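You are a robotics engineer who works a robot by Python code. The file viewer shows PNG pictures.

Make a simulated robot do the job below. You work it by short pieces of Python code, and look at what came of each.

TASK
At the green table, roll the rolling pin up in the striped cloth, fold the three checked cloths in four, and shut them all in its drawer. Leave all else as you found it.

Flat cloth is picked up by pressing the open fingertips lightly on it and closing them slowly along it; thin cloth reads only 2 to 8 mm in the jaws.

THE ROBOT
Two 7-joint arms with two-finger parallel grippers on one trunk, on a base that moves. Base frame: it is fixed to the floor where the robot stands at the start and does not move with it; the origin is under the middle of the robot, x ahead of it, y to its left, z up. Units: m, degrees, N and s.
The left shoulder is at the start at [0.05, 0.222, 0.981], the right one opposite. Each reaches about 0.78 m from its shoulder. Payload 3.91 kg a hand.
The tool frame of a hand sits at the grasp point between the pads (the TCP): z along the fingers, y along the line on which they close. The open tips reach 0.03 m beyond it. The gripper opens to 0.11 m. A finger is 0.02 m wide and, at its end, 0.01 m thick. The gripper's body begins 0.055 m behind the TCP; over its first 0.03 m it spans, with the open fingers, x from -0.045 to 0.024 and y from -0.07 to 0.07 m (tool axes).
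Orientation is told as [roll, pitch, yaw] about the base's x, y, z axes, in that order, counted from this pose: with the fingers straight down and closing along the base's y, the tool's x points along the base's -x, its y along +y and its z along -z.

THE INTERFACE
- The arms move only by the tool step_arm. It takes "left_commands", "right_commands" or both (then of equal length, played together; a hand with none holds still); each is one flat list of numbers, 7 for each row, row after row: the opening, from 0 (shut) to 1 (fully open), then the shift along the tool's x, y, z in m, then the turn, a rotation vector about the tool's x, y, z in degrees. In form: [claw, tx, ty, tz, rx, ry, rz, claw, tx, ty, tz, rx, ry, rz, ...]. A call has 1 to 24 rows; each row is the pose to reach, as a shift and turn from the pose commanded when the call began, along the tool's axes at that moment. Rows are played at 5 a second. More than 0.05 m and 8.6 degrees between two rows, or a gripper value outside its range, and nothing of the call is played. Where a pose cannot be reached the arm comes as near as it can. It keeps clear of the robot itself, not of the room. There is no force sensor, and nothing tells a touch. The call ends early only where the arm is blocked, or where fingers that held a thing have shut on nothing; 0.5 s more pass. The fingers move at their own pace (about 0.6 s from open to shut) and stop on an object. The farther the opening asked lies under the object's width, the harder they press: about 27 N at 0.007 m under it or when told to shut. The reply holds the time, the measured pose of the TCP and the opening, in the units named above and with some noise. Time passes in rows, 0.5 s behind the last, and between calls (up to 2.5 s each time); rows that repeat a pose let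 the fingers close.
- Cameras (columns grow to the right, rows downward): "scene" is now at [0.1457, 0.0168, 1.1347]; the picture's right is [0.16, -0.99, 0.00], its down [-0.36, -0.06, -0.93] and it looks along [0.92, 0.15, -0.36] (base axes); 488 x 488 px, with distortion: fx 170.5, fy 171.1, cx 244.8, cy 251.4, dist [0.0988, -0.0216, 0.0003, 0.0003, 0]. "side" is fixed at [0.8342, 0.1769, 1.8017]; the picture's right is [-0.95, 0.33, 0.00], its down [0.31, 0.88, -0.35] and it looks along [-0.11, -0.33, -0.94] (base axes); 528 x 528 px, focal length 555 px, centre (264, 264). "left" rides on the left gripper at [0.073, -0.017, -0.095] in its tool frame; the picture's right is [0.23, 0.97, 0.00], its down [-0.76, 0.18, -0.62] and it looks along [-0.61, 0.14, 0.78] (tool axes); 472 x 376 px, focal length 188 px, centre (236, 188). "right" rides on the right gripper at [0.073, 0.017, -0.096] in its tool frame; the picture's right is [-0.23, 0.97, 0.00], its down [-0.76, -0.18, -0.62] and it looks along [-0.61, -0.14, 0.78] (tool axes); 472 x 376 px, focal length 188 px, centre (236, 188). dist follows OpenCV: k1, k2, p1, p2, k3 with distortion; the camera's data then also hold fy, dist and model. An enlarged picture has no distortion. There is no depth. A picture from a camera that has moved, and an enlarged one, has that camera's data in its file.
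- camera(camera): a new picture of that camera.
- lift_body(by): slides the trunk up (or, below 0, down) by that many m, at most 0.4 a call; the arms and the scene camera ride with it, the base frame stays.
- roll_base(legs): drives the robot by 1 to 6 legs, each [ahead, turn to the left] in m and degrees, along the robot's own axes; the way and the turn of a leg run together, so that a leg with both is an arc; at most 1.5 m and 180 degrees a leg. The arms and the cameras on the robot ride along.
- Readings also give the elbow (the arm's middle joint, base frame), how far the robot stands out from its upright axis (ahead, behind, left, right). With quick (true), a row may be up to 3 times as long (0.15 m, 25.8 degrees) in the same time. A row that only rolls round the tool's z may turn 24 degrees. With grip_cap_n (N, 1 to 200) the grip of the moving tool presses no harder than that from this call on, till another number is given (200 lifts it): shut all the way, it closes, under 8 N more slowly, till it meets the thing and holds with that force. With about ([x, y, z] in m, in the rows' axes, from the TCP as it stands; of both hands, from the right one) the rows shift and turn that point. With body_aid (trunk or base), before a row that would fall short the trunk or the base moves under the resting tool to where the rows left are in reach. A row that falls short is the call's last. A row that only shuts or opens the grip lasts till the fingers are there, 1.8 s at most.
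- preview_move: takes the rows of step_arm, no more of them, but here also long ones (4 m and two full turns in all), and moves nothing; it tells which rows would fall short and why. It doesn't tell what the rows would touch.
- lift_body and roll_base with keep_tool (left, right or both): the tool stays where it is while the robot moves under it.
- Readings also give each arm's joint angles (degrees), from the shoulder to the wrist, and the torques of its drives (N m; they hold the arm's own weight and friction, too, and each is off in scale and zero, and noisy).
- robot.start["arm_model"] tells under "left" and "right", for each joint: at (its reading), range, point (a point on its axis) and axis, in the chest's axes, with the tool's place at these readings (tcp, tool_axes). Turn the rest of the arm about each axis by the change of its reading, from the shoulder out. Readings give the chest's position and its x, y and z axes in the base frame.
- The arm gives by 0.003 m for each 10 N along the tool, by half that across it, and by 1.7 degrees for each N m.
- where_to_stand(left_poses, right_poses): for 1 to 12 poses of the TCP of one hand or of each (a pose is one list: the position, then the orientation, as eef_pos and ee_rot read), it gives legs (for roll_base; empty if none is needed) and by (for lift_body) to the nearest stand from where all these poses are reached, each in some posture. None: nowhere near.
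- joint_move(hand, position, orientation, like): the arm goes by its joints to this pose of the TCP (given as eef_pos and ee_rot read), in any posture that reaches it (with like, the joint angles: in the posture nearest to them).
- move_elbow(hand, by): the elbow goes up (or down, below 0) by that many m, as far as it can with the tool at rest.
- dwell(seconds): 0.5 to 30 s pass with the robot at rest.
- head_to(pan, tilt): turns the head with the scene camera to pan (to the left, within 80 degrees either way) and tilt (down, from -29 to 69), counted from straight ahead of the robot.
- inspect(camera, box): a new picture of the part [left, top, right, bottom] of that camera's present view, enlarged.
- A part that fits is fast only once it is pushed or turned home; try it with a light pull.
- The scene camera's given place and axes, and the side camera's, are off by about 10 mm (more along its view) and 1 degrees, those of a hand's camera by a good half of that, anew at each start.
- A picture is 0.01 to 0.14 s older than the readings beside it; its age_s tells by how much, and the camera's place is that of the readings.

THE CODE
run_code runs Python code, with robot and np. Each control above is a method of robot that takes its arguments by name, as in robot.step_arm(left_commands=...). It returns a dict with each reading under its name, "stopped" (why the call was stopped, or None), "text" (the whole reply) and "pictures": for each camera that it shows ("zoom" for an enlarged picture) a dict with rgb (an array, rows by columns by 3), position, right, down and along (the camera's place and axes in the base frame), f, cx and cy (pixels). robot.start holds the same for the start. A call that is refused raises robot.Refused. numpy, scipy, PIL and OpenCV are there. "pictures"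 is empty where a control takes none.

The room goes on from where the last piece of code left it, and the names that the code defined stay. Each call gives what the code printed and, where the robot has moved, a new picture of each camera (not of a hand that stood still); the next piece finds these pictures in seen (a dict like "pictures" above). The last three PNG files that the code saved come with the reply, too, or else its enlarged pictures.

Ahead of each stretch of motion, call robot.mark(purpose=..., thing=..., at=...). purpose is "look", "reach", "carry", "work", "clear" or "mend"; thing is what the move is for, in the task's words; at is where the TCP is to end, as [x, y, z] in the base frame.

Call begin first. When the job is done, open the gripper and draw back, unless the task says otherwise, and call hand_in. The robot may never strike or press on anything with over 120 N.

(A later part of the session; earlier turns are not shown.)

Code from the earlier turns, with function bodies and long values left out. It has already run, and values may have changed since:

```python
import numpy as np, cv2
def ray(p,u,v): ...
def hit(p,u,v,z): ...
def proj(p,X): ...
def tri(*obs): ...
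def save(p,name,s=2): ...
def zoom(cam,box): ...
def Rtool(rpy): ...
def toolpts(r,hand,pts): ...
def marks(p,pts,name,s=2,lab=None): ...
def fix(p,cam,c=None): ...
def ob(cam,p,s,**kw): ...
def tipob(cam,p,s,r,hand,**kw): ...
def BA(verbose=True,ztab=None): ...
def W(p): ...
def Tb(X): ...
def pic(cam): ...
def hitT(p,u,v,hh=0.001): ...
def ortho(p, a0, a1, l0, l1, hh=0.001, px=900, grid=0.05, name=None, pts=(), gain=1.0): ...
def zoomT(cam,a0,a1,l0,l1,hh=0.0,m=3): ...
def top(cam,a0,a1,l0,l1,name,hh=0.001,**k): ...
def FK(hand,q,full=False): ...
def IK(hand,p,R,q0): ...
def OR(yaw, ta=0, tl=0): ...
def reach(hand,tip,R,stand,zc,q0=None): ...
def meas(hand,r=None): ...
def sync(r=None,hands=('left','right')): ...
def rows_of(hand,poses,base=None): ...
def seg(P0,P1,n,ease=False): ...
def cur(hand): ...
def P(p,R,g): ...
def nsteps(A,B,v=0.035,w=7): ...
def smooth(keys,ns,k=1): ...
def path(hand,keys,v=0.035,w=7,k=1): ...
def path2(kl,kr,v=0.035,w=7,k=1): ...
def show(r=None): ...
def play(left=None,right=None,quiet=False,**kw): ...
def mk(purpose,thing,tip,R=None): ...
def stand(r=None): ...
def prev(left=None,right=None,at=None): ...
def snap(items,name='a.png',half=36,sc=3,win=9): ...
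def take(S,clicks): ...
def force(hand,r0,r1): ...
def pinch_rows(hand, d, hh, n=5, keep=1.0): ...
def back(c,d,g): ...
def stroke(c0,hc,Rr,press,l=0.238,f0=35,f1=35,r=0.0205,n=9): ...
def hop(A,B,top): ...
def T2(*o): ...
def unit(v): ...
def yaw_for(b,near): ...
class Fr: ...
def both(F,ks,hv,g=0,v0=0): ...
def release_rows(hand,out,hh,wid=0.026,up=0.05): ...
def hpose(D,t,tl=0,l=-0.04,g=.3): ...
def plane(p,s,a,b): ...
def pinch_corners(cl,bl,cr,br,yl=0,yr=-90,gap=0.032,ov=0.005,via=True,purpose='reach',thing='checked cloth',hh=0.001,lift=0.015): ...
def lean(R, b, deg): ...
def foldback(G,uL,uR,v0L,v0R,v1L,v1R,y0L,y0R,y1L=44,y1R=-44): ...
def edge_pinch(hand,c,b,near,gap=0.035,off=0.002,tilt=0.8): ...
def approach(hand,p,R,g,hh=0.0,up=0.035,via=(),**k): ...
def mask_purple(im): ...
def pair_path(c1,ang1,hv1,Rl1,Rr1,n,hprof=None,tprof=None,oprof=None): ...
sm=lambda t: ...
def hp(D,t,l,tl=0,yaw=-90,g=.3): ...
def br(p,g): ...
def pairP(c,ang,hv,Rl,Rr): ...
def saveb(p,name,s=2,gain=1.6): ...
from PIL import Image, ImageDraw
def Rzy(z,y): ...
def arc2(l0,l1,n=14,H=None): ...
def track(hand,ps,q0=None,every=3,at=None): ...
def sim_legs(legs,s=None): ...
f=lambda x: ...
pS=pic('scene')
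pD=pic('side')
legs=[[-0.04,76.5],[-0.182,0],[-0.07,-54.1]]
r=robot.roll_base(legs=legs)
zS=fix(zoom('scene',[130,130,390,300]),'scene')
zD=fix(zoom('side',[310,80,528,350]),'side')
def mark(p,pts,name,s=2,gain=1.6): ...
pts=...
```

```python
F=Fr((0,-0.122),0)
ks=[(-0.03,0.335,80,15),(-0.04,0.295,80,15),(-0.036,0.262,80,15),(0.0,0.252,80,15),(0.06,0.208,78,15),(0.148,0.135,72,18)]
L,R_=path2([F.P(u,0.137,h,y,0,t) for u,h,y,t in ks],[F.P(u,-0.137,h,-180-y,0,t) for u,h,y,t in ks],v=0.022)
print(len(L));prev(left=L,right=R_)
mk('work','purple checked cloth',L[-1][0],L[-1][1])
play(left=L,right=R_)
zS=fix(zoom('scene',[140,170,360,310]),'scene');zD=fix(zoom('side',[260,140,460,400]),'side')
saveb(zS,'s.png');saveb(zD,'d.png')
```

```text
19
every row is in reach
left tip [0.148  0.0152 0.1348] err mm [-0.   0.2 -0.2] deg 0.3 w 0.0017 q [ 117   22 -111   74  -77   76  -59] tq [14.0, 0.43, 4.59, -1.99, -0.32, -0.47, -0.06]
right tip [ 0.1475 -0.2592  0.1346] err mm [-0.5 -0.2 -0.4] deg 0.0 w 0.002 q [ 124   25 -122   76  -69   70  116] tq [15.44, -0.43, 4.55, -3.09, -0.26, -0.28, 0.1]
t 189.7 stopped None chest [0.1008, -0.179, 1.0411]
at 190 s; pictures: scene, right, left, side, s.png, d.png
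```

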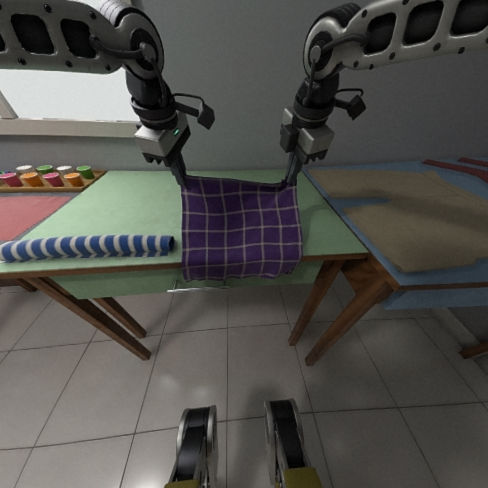

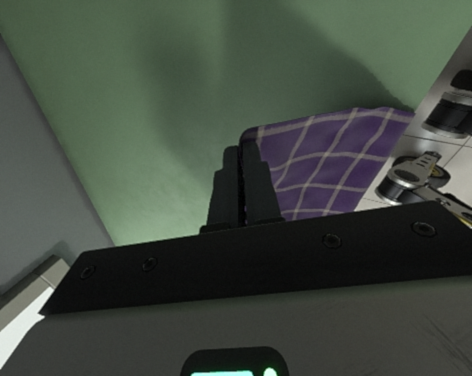

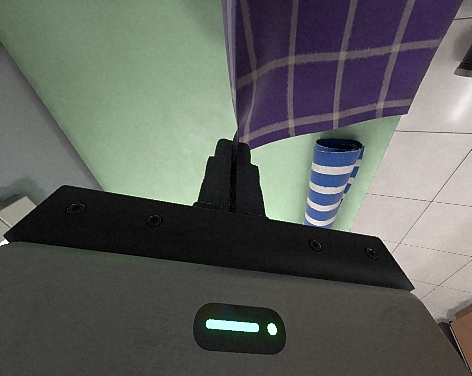

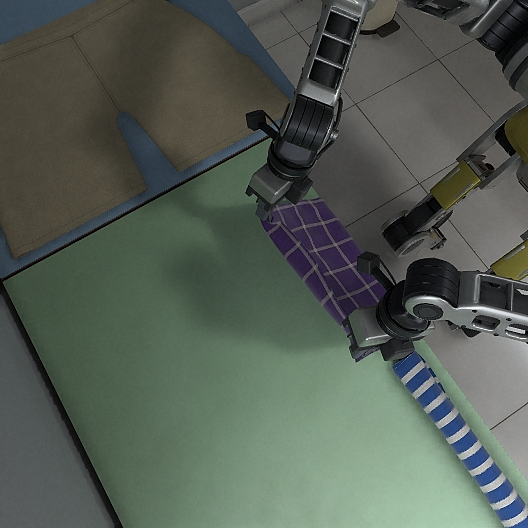

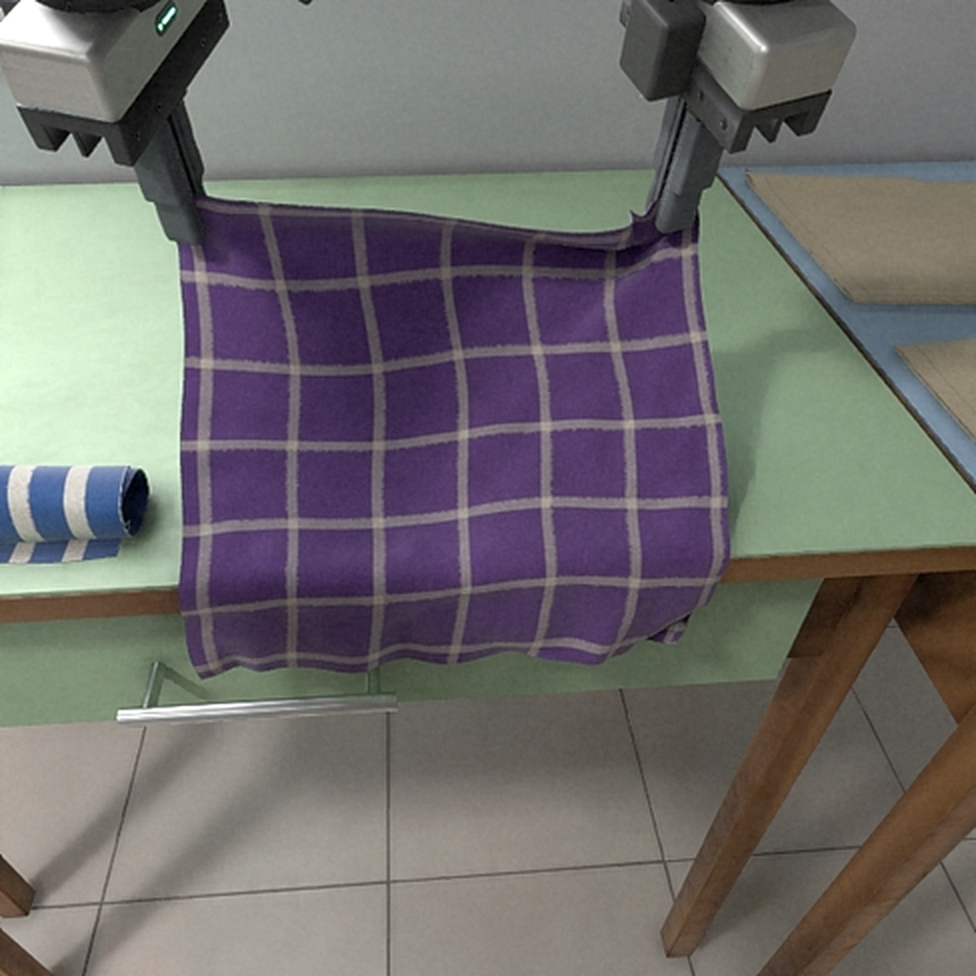

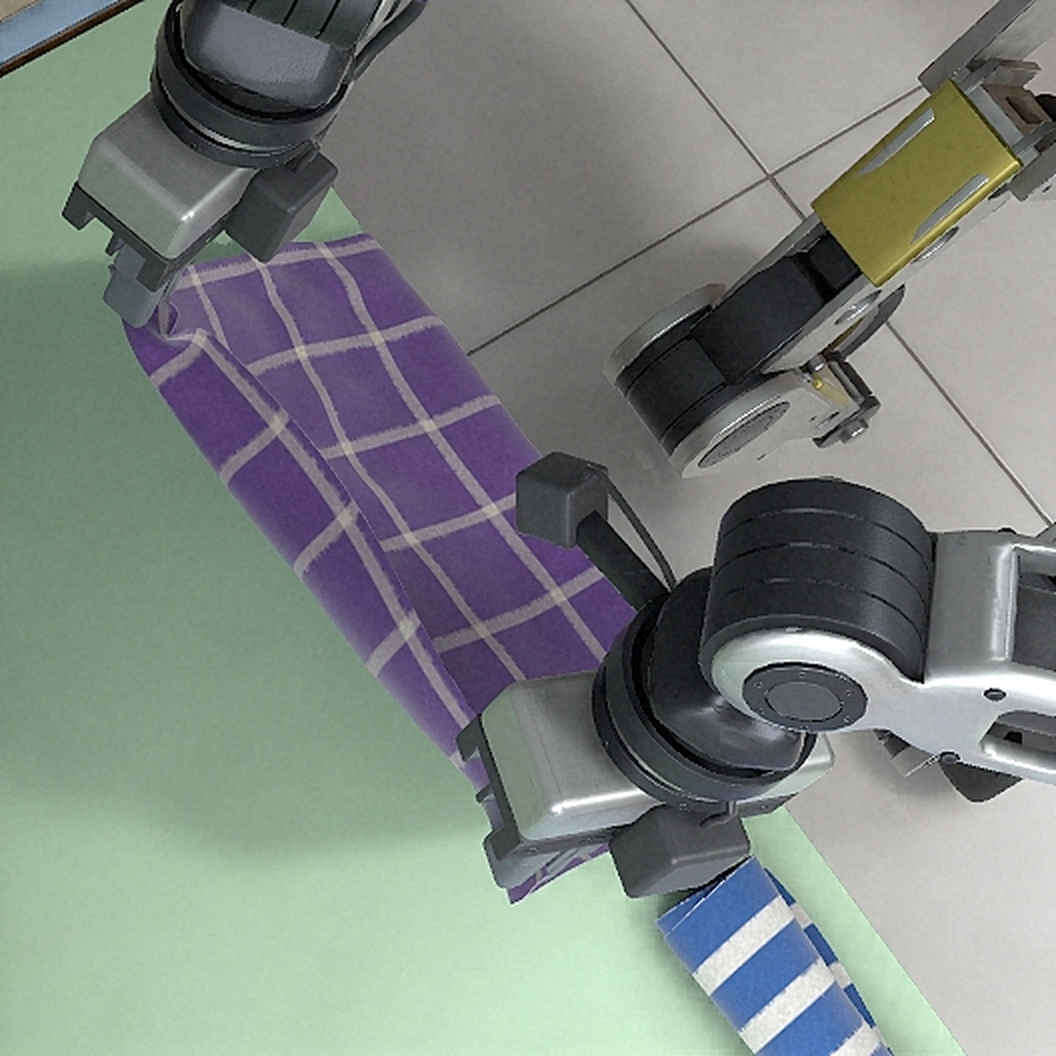

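```python
ks=[(0.18,0.118,70,22),(0.212,0.10,68,26)]
L,R_=path2([F.P(u,0.138,h,y,0,t) for u,h,y,t in ks],[F.P(u,-0.138,h,-180-y,0,t) for u,h,y,t in ks],v=0.015)
print(len(L));prev(left=L,right=R_)
mk('work','purple checked cloth',L[-1][0],L[-1][1])
play(left=L,right=R_)
zS=fix(zoom('scene',[160,170,330,300]),'scene');zD=fix(zoom('side',[260,140,460,400]),'side')
saveb(zS,'s.png');saveb(zD,'d.png')
```

```text
6
every row is in reach
left tip [0.2116 0.016  0.0997] err mm [-0.4 -0.  -0.3] deg 0.4 w 0.0017 q [ 110   18 -113   64  -84   66  -65] tq [14.2, 0.54, 4.4, -2.14, -0.28, -0.52, -0.13]
right tip [ 0.212  -0.2605  0.0998] err mm [-0.  -0.5 -0.2] deg 0.2 w 0.002 q [ 116   21 -123   67  -76   59  110] tq [15.81, -0.15, 4.36, -3.45, -0.26, -0.36, 0.03]
t 191.7 stopped None chest [0.1008, -0.1791, 1.0411]
at 192 s; pictures: scene, right, left, side, s.png, d.png
```

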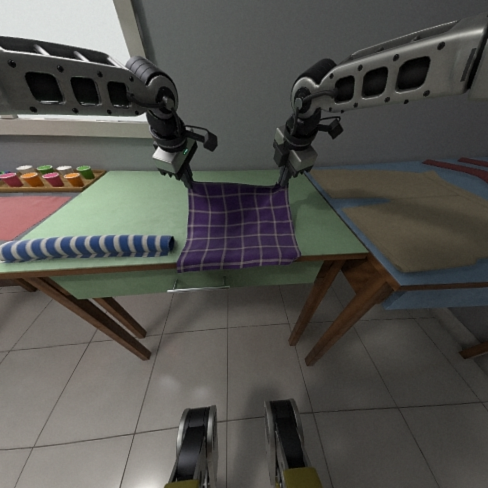

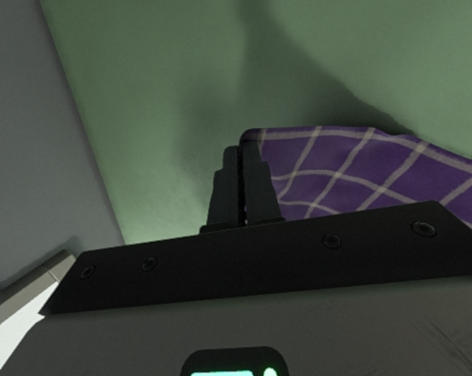

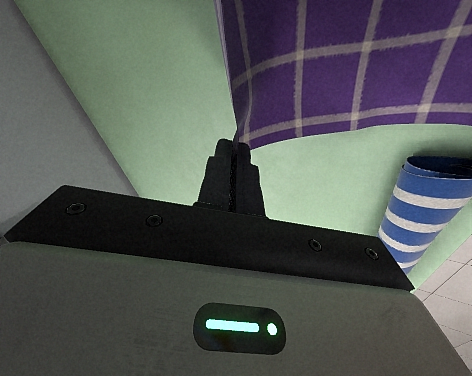

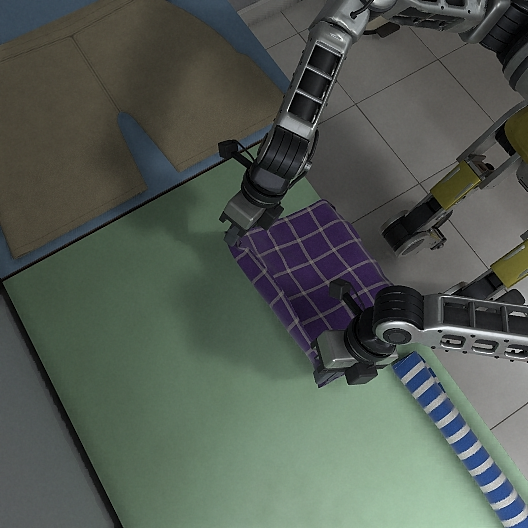

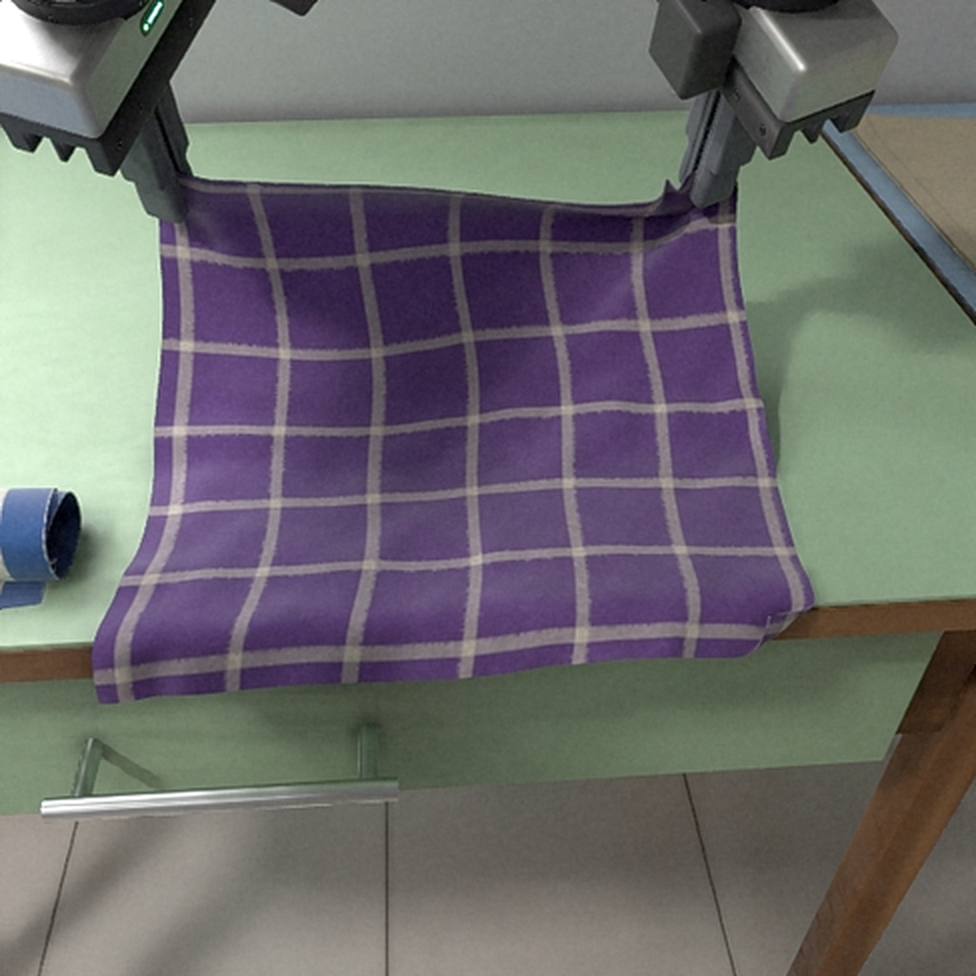

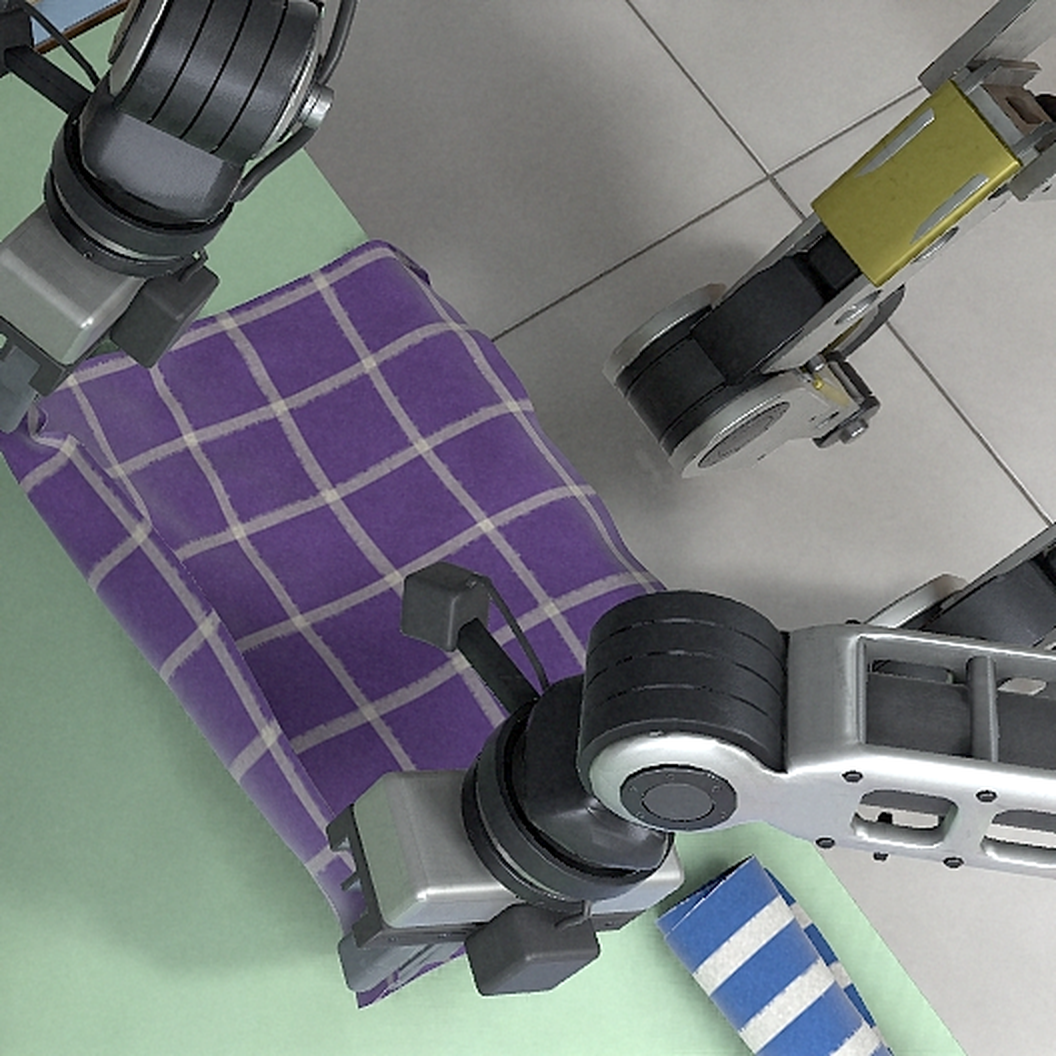

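```python
for s,d in [((680,550),(368,362)),((578,552),(423,443)),((473,562),(487,524)),((371,566),(547,608)),((693,632),(460,325)),((582,634),(522,407)),((468,645),(585,490)),((355,652),(645,580)),((466,678),(598,490))]:
    print(T2((zS,2,*s),(zD,2,*d)))
print(hitT(zS,145/2,578/2,0.002),hitT(zS,122/2,582/2,0.002),hitT(zS,783/2,550/2,0.002),hitT(zS,795/2,550/2,0.002))
print([hitT(zS,96/2,702/2,h) for h in(-0.015,-0.02,-0.025,-0.03)])
z=fix(zoom('scene',[270,235,315,280]),'scene');saveb(z,'s.png')
z2=fix(zoom('scene',[262,160,312,210]),'scene');saveb(z2,'s2.png')
```

```text
(array([ 0.0371, -0.2252,  0.002 ]), [0.0002, 0.0002])
(array([ 0.0384, -0.1772,  0.0026]), [0.0002, 0.0002])
(array([ 0.0358, -0.1283,  0.0021]), [0.0006, 0.0006])
(array([ 0.0359, -0.081 ,  0.0024]), [0.0002, 0.0002])
(array([-0.0122, -0.2199, -0.0009]), [0.0008, 0.0008])
(array([-0.0122, -0.1702,  0.0011]), [0.0018, 0.0018])
(array([-0.0135, -0.1209, -0.0007]), [0.0018, 0.0018])
(array([-0.0119, -0.0716, -0.0035]), [0.0025, 0.0025])
(array([-0.0228, -0.1196, -0.0114]), [0.0016, 0.0016])
[0.0355 0.0217 0.002 ] [0.0336 0.0316 0.002 ] [ 0.0337 -0.2731  0.002 ] [ 0.0334 -0.2787  0.002 ]
[array([-0.0217,  0.0365, -0.015 ]), array([-0.0175,  0.0387, -0.02  ]), array([-0.0134,  0.0409, -0.025 ]), array([-0.0092,  0.0431, -0.03  ])]
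at 192 s; pictures: s.png, s2.png
```

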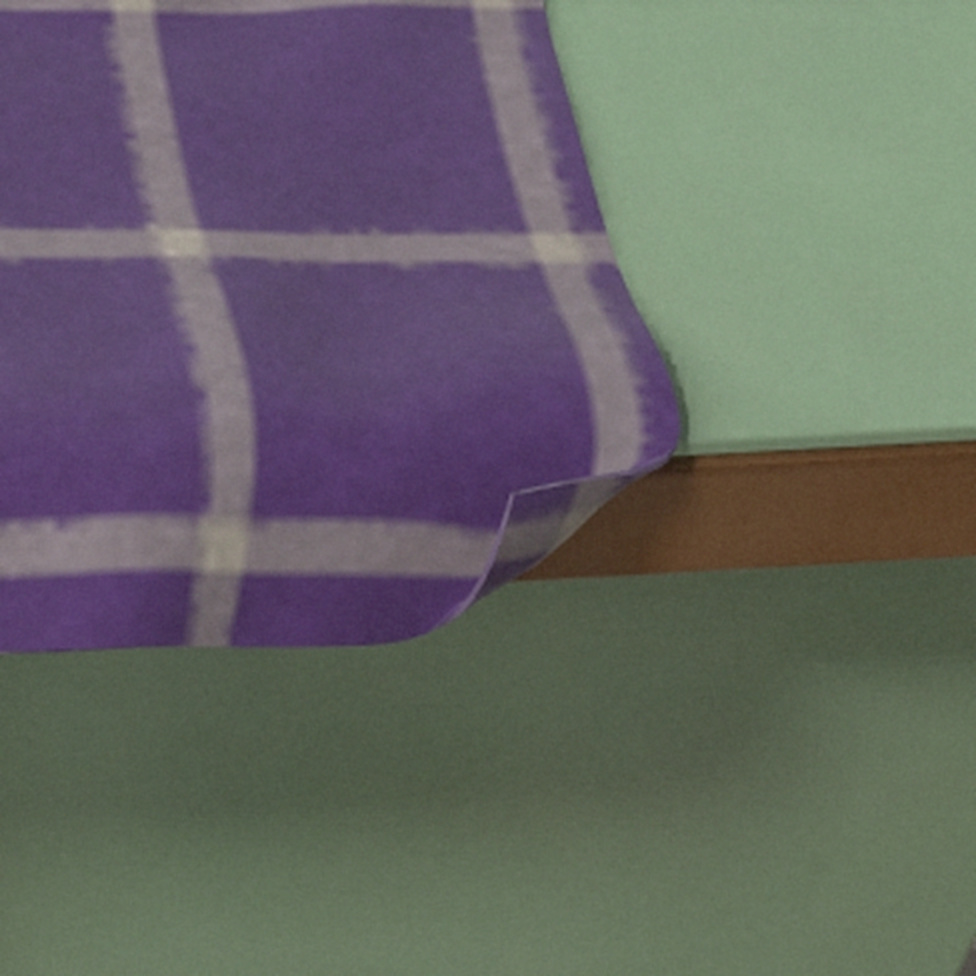

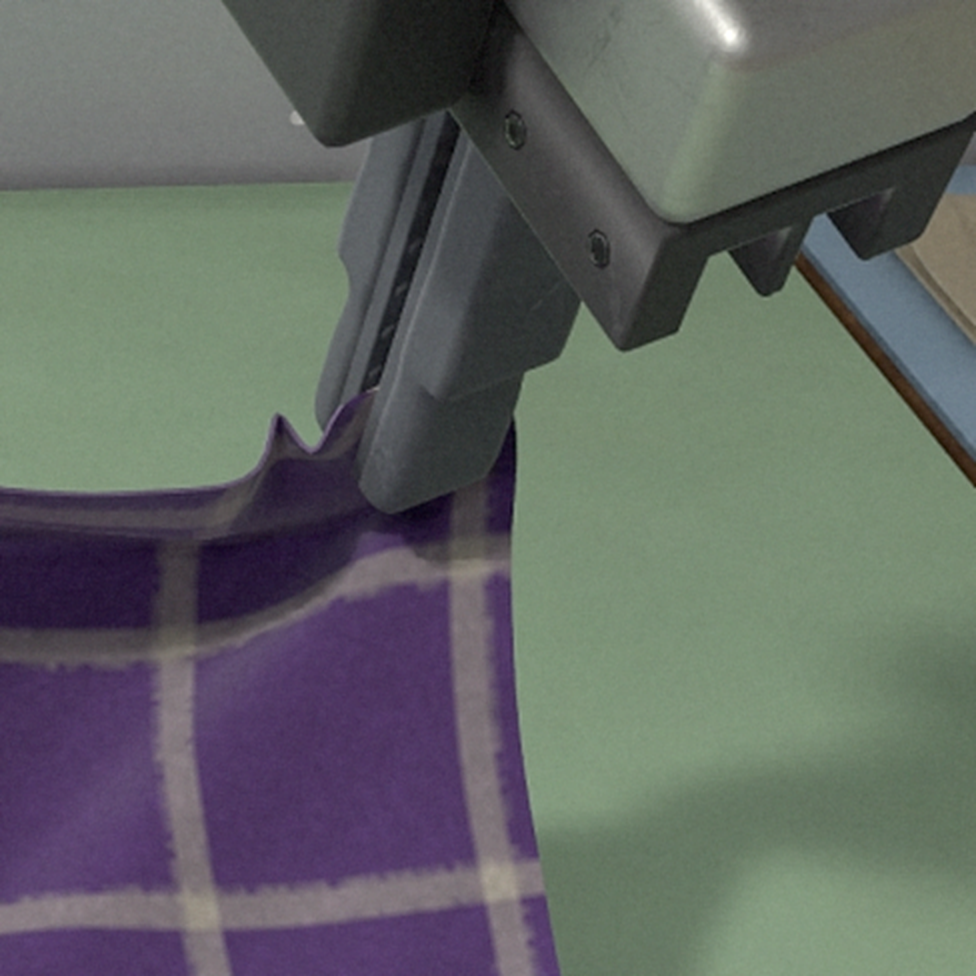

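```python
ks=[(0.175,0.122,26),(0.138,0.130,26),(0.103,0.122,28),(0.073,0.107,31),(0.048,0.088,34),(0.027,0.066,38),(0.011,0.044,41),(0.002,0.026,43),(-0.001,0.012,44)]
n=len(ks)-1
L=[P((u,0.016+0.009*i/n,h),OR(68+8*i/n,t),0) for i,(u,h,t) in enumerate(ks)]
R_=[P((u-0.006*i/n,-0.26-0.002*i/n,h),OR(-248+8*i/n,t,8*i/n),0) for i,(u,h,t) in enumerate(ks)]
L=[seg(cur('left'),L[0],2)[0]]+L;R_=[seg(cur('right'),R_[0],2)[0]]+R_
def slide_out(e,wid=0.016,back=0.045):
    p,R,_=e;up=R[:,1]*np.sign(R[2,1]);q=p+up*(wid-0.002)/2
    return [P(p,R,0),P(p+up*0.005,R,0.012/0.11),P(q,R,wid/0.11),P(q-R[:,2]*0.012,R,wid/0.11),P(q-R[:,2]*0.028,R,wid/0.11),P(q-R[:,2]*back,R,wid/0.11)]
Lr,Rr=slide_out(L[-1]),slide_out(R_[-1])
prev(left=L+Lr,right=R_+Rr)
mk('work','purple checked cloth',L[-1][0],L[-1][1])
play(left=L,right=R_)
zS=fix(zoom('scene',[160,190,330,300]),'scene');saveb(zS,'s.png')
zD=fix(zoom('side',[260,140,460,400]),'side');saveb(zD,'d.png')
```

```text
right hand would fall short: row 15, 16 (row 15: joint 4 at its end (1 is at the shoulder); short by 0.005 m and 0.0 degrees; the last pose is in reach with the trunk moved by 0.1 m; with body_aid the robot looks for a place from which the rows are in reach)
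left tip [-0.0014  0.0241  0.013 ] err mm [-0.4 -0.9  1. ] deg 0.3 w 0.002 q [ 114   34 -128  136 -139   73   12] tq [9.06, -0.54, 2.56, -0.25, 0.07, 0.58, -0.05]
right tip [-0.0082 -0.262   0.0132] err mm [-1.2  0.   1.2] deg 0.2 w 0.0024 q [  98   58 -114  141 -147   68  158] tq [9.01, -0.75, 3.65, -0.1, -0.25, 0.34, 0.12]
t 194.5 stopped None chest [0.1007, -0.1791, 1.0423]
at 195 s; pictures: scene, right, left, side, s.png, d.png
```

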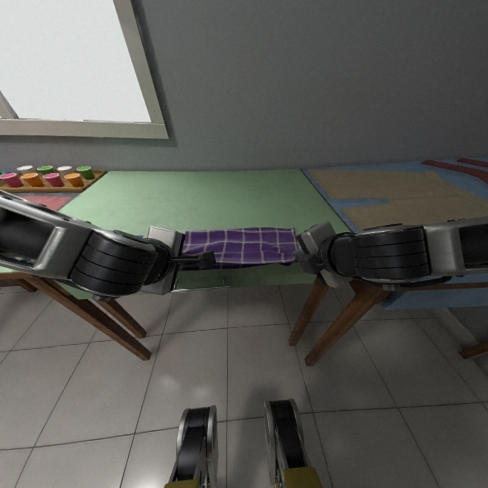

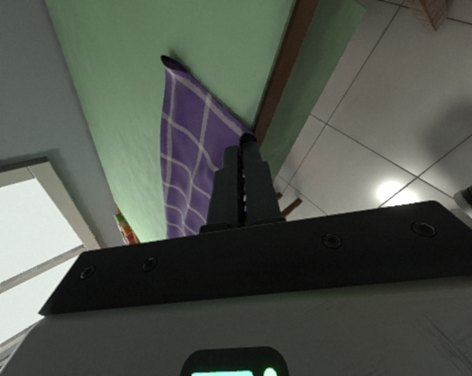

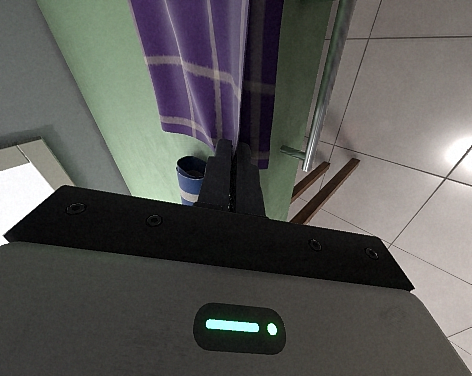

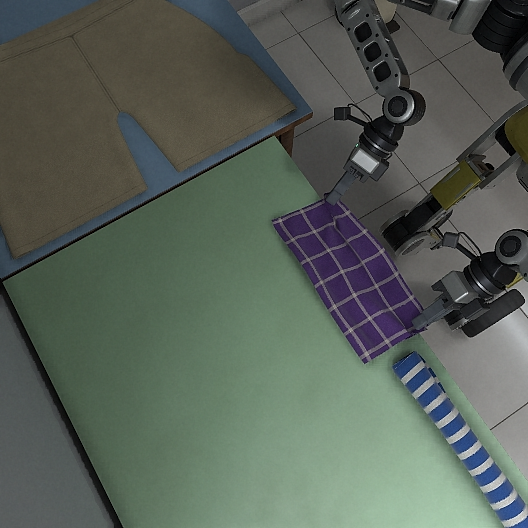

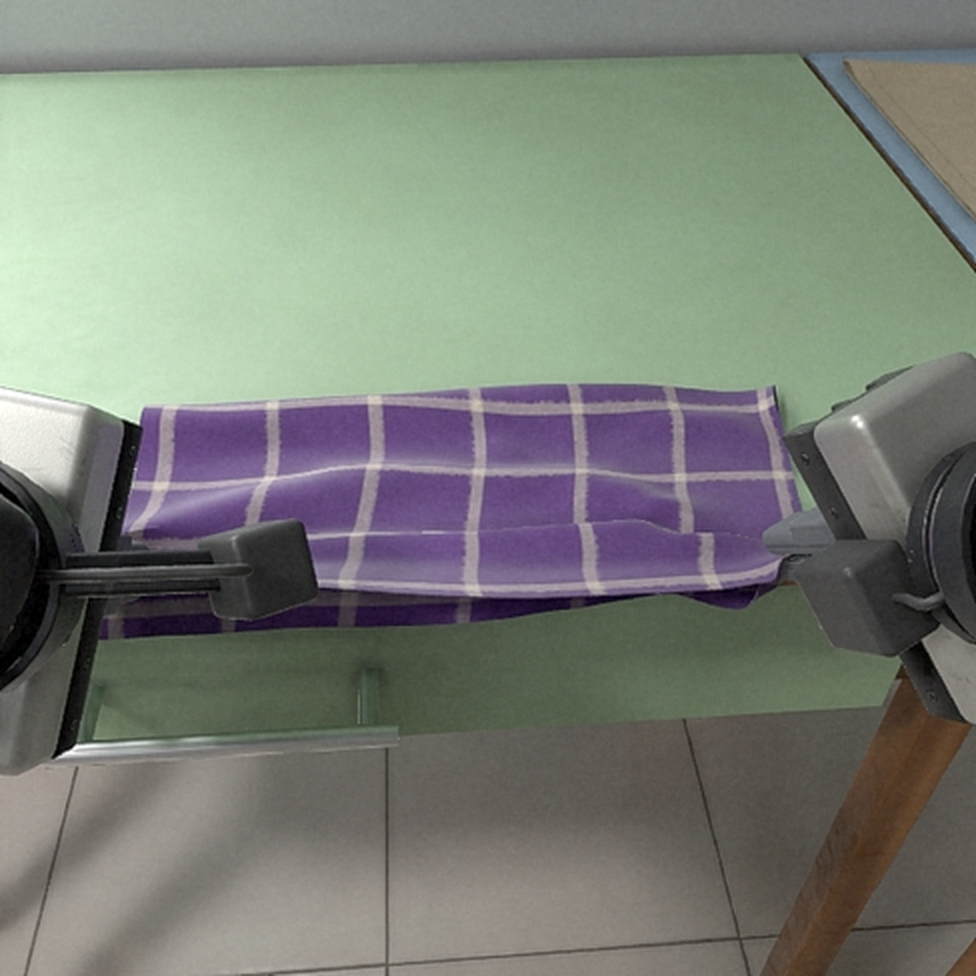

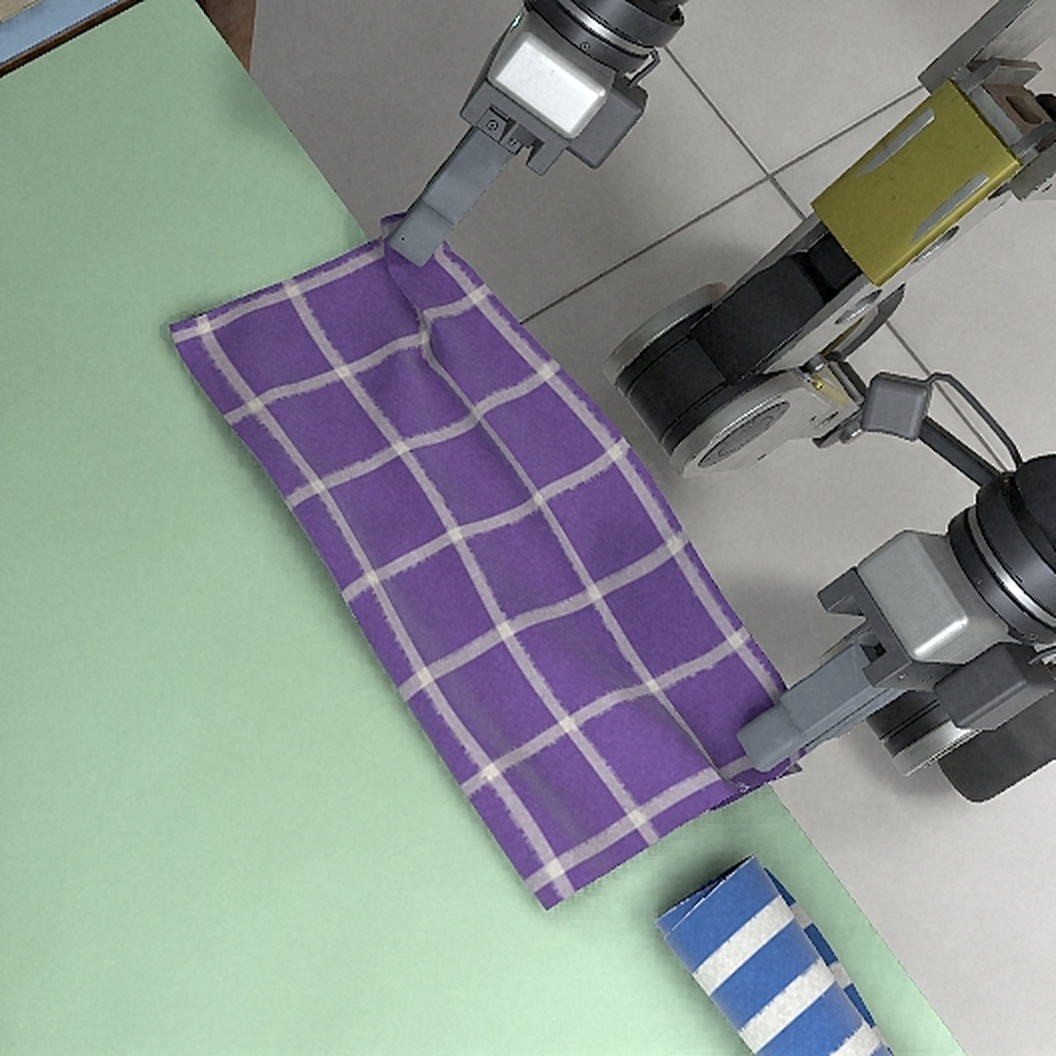

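```python
Lr=slide_out(cur('left'))[1:];Rr=slide_out(cur('right'))[1:]
for i,t in((2,42),(3,38),(4,33)):
    Rr[i]=(Rr[i][0]+[0,0,0.002*(i-1)],OR(-240,t,8),Rr[i][2])
Lr.append(P(Lr[-1][0]+[0.0,0.02,0.025],OR(80,36),0.16));Rr.append(P(Rr[-1][0]+[-0.005,0.0,0.025],OR(-232,28,8),0.16))
prev(left=Lr,right=Rr)
mk('clear','purple checked cloth',Lr[-1][0],Lr[-1][1])
play(left=Lr,right=Rr)
zS=fix(zoom('scene',[160,190,330,300]),'scene');saveb(zS,'s.png')
zD=fix(zoom('side',[260,170,460,390]),'side');saveb(zD,'d.png')
```

```text
every row is in reach
Traceback (most recent call last):
  File "code106", line 7, in <module>
    play(left=Lr,right=Rr)
    ~~~~^^^^^^^^^^^^^^^^^^
  File "code15", line 55, in play
    r=robot.step_arm(**a,**kw);LAST['r']=r
Refused: row 6 steps farther than a row can; nothing moved
at 195 s; pictures: scene, side
```

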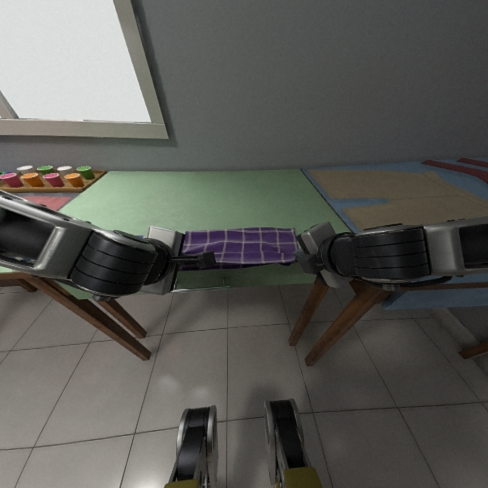

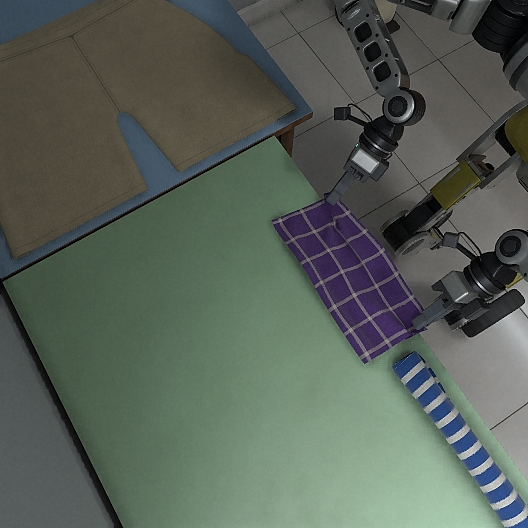

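```python
Lr=Lr[:-1]+seg(Lr[-2],Lr[-1],2);Rr=Rr[:-1]+seg(Rr[-2],Rr[-1],2)
play(left=Lr,right=Rr)
zS=fix(zoom('scene',[160,190,330,300]),'scene');saveb(zS,'s.png')
zD=fix(zoom('side',[260,170,460,390]),'side');saveb(zD,'d.png')
```

```text
left tip [-0.0279  0.0427  0.0741] err mm [-0.6 -0.6  0. ] deg 0.1 w 0.016 q [ 127   43 -121  139 -113   71    1] tq [8.5, -3.0, 4.17, -1.75, -0.45, 0.18, -0.07]
right tip [-0.039  -0.2651  0.0797] err mm [ 0.  -0.6  0.1] deg 0.2 w 0.0163 q [ 115   59 -105  137 -103   72  133] tq [9.19, -2.6, 5.24, -1.55, -0.22, -0.25, 0.04]
t 196.5 stopped None chest [0.1011, -0.1791, 1.0415]
at 197 s; pictures: scene, right, left, side, s.png, d.png
```

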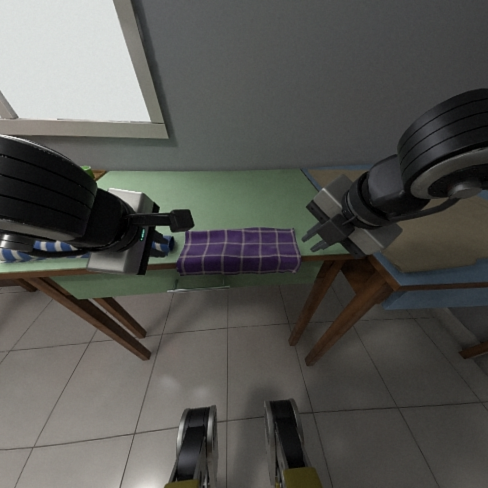

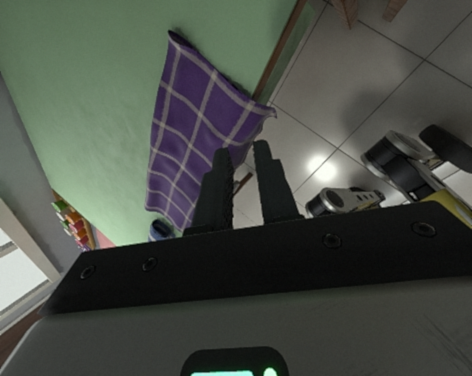

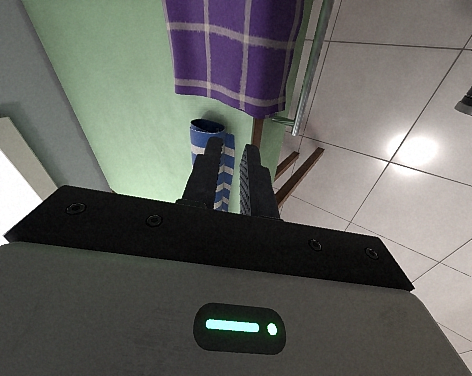

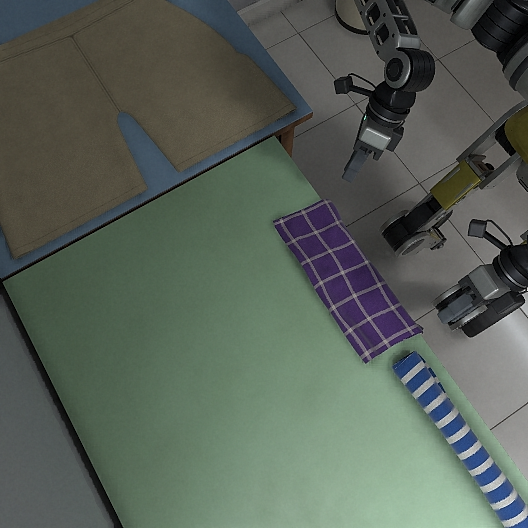

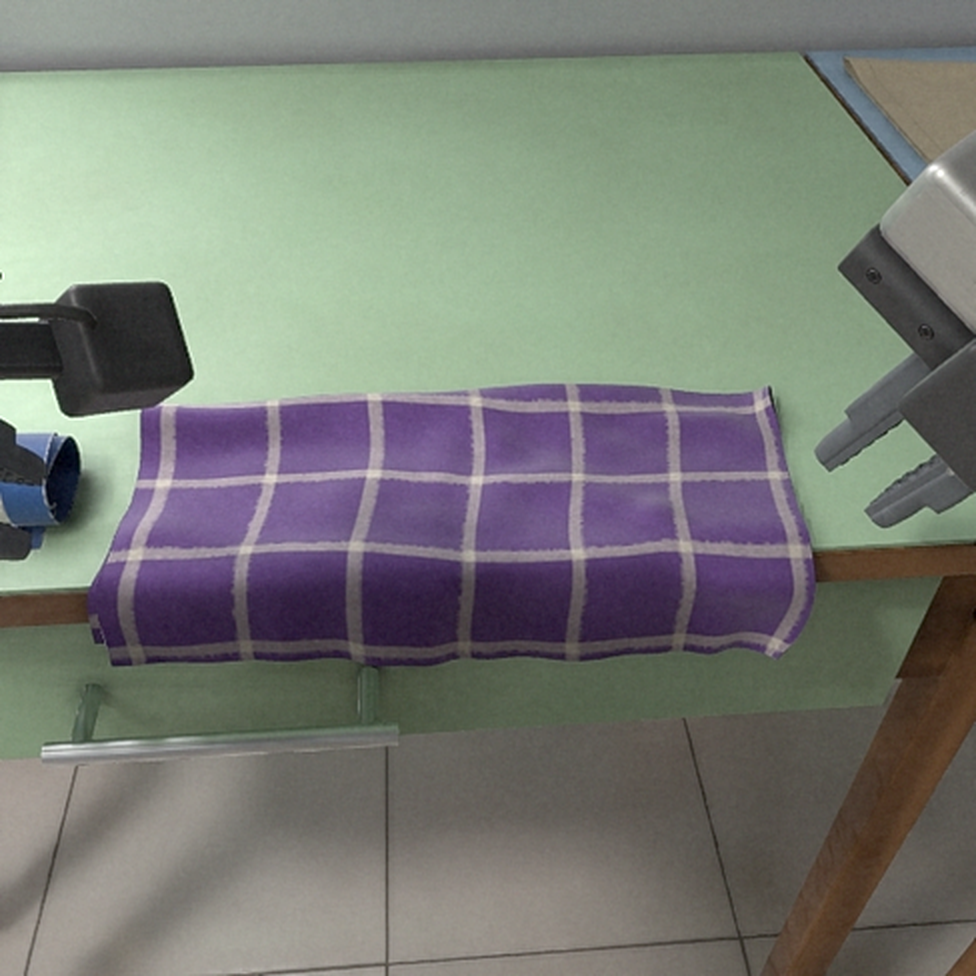

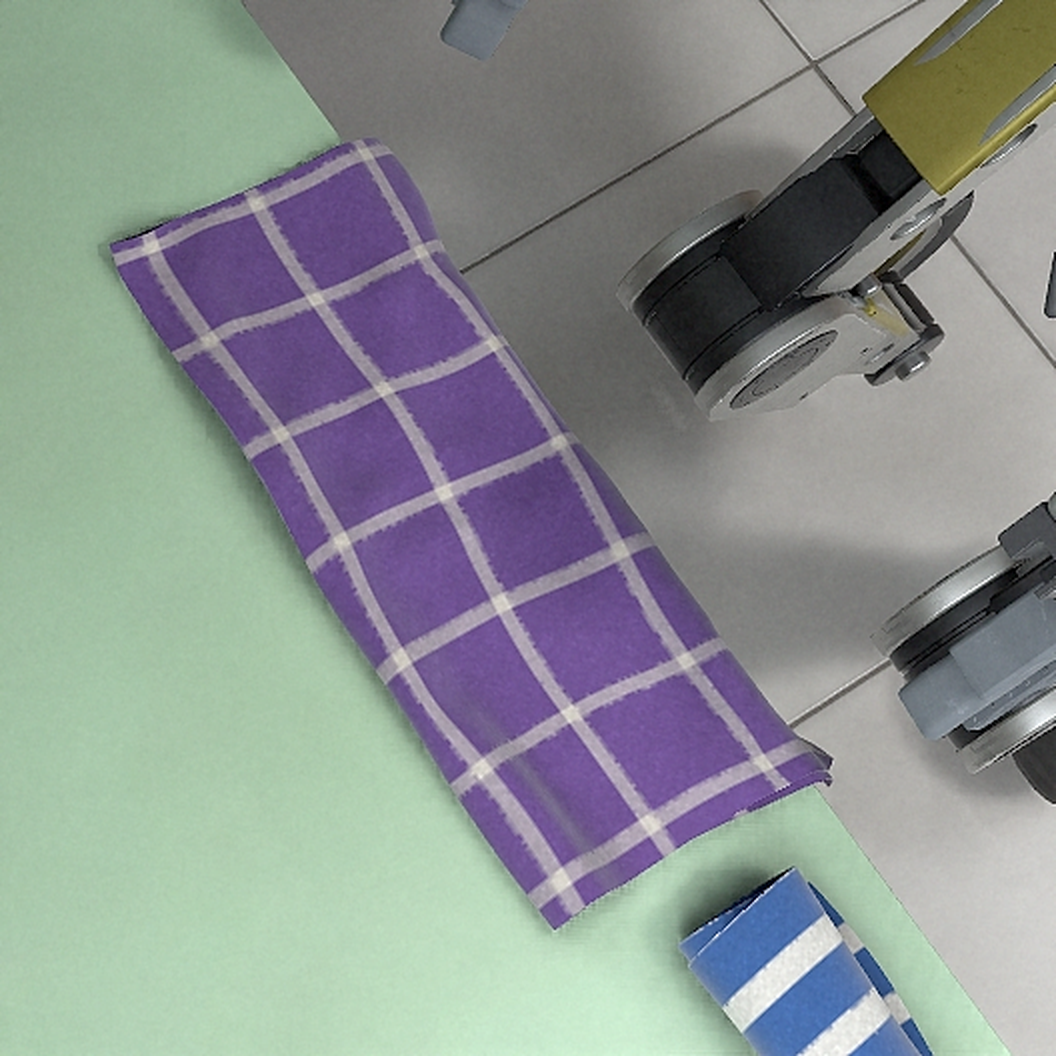

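```python
for s,d in [((132,555),(765,765)),((246,549),(686,660)),((358,547),(622,548)),((470,556),(560,441)),((578,555),(492,342)),((684,548),(424,253)),((800,552),(368,150)),((160,483),(650,825)),((478,478),(445,492)),((773,475),(255,200)),((168,410),(560,882)),((476,400),(341,540)),((765,408),(150,245)),((141,409),(556,929)),((773,388),(112,243)),((110,665),(832,764)),((93,642),(828,785))]:
    print(s,T2((zS,2,*s),(zD,2,*d)))
zL=fix(zoom('left',[215,60,315,140]),'left');saveb(zL,'l.png',2,1.3)
zR=fix(zoom('right',[205,70,305,150]),'right');saveb(zR,'r.png',2,1.8)
z=fix(zoom('scene',[168,245,208,285]),'scene');saveb(z,'s.png')
```

```text
(132, 555) (array([0.0119, 0.0226, 0.0052]), [0.0001, 0.0001])
(246, 549) (array([ 0.0127, -0.0262,  0.0046]), [0.0003, 0.0003])
(358, 547) (array([ 0.0079, -0.0752,  0.0071]), [0.0006, 0.0006])
(470, 556) (array([ 0.0017, -0.124 ,  0.0045]), [0.0005, 0.0005])
(578, 555) (array([-0.0001, -0.1719,  0.0037]), [0.0001, 0.0001])
(684, 548) (array([ 0.0009, -0.2186,  0.0035]), [0.0004, 0.0004])
(800, 552) (array([-0.0056, -0.2684,  0.0041]), [0.0006, 0.0006])
(160, 483) (array([0.0612, 0.0185, 0.0028]), [0.0004, 0.0004])
(478, 478) (array([ 0.0521, -0.1305,  0.0046]), [0.0007, 0.0007])
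(773, 475) (array([ 0.0461, -0.2725,  0.0035]), [0.0009, 0.0009])
(168, 410) (array([0.1047, 0.019 , 0.0125]), [0.0007, 0.0007])
(476, 400) (array([ 0.0999, -0.1331,  0.014 ]), [0.0002, 0.0002])
(765, 408) (array([ 0.0933, -0.2791,  0.0061]), [0.0009, 0.0009])
(141, 409) (array([0.114 , 0.0336, 0.0071]), [0.0023, 0.0023])
(773, 388) (array([ 0.1065, -0.2866,  0.0085]), [0.0006, 0.0006])
(110, 665) (array([-0.0221,  0.0342, -0.0276]), [0.0003, 0.0003])
(93, 642) (array([-0.0137,  0.0408, -0.0214]), [0.0004, 0.0004])
at 197 s; pictures: l.png, r.png, s.png
```

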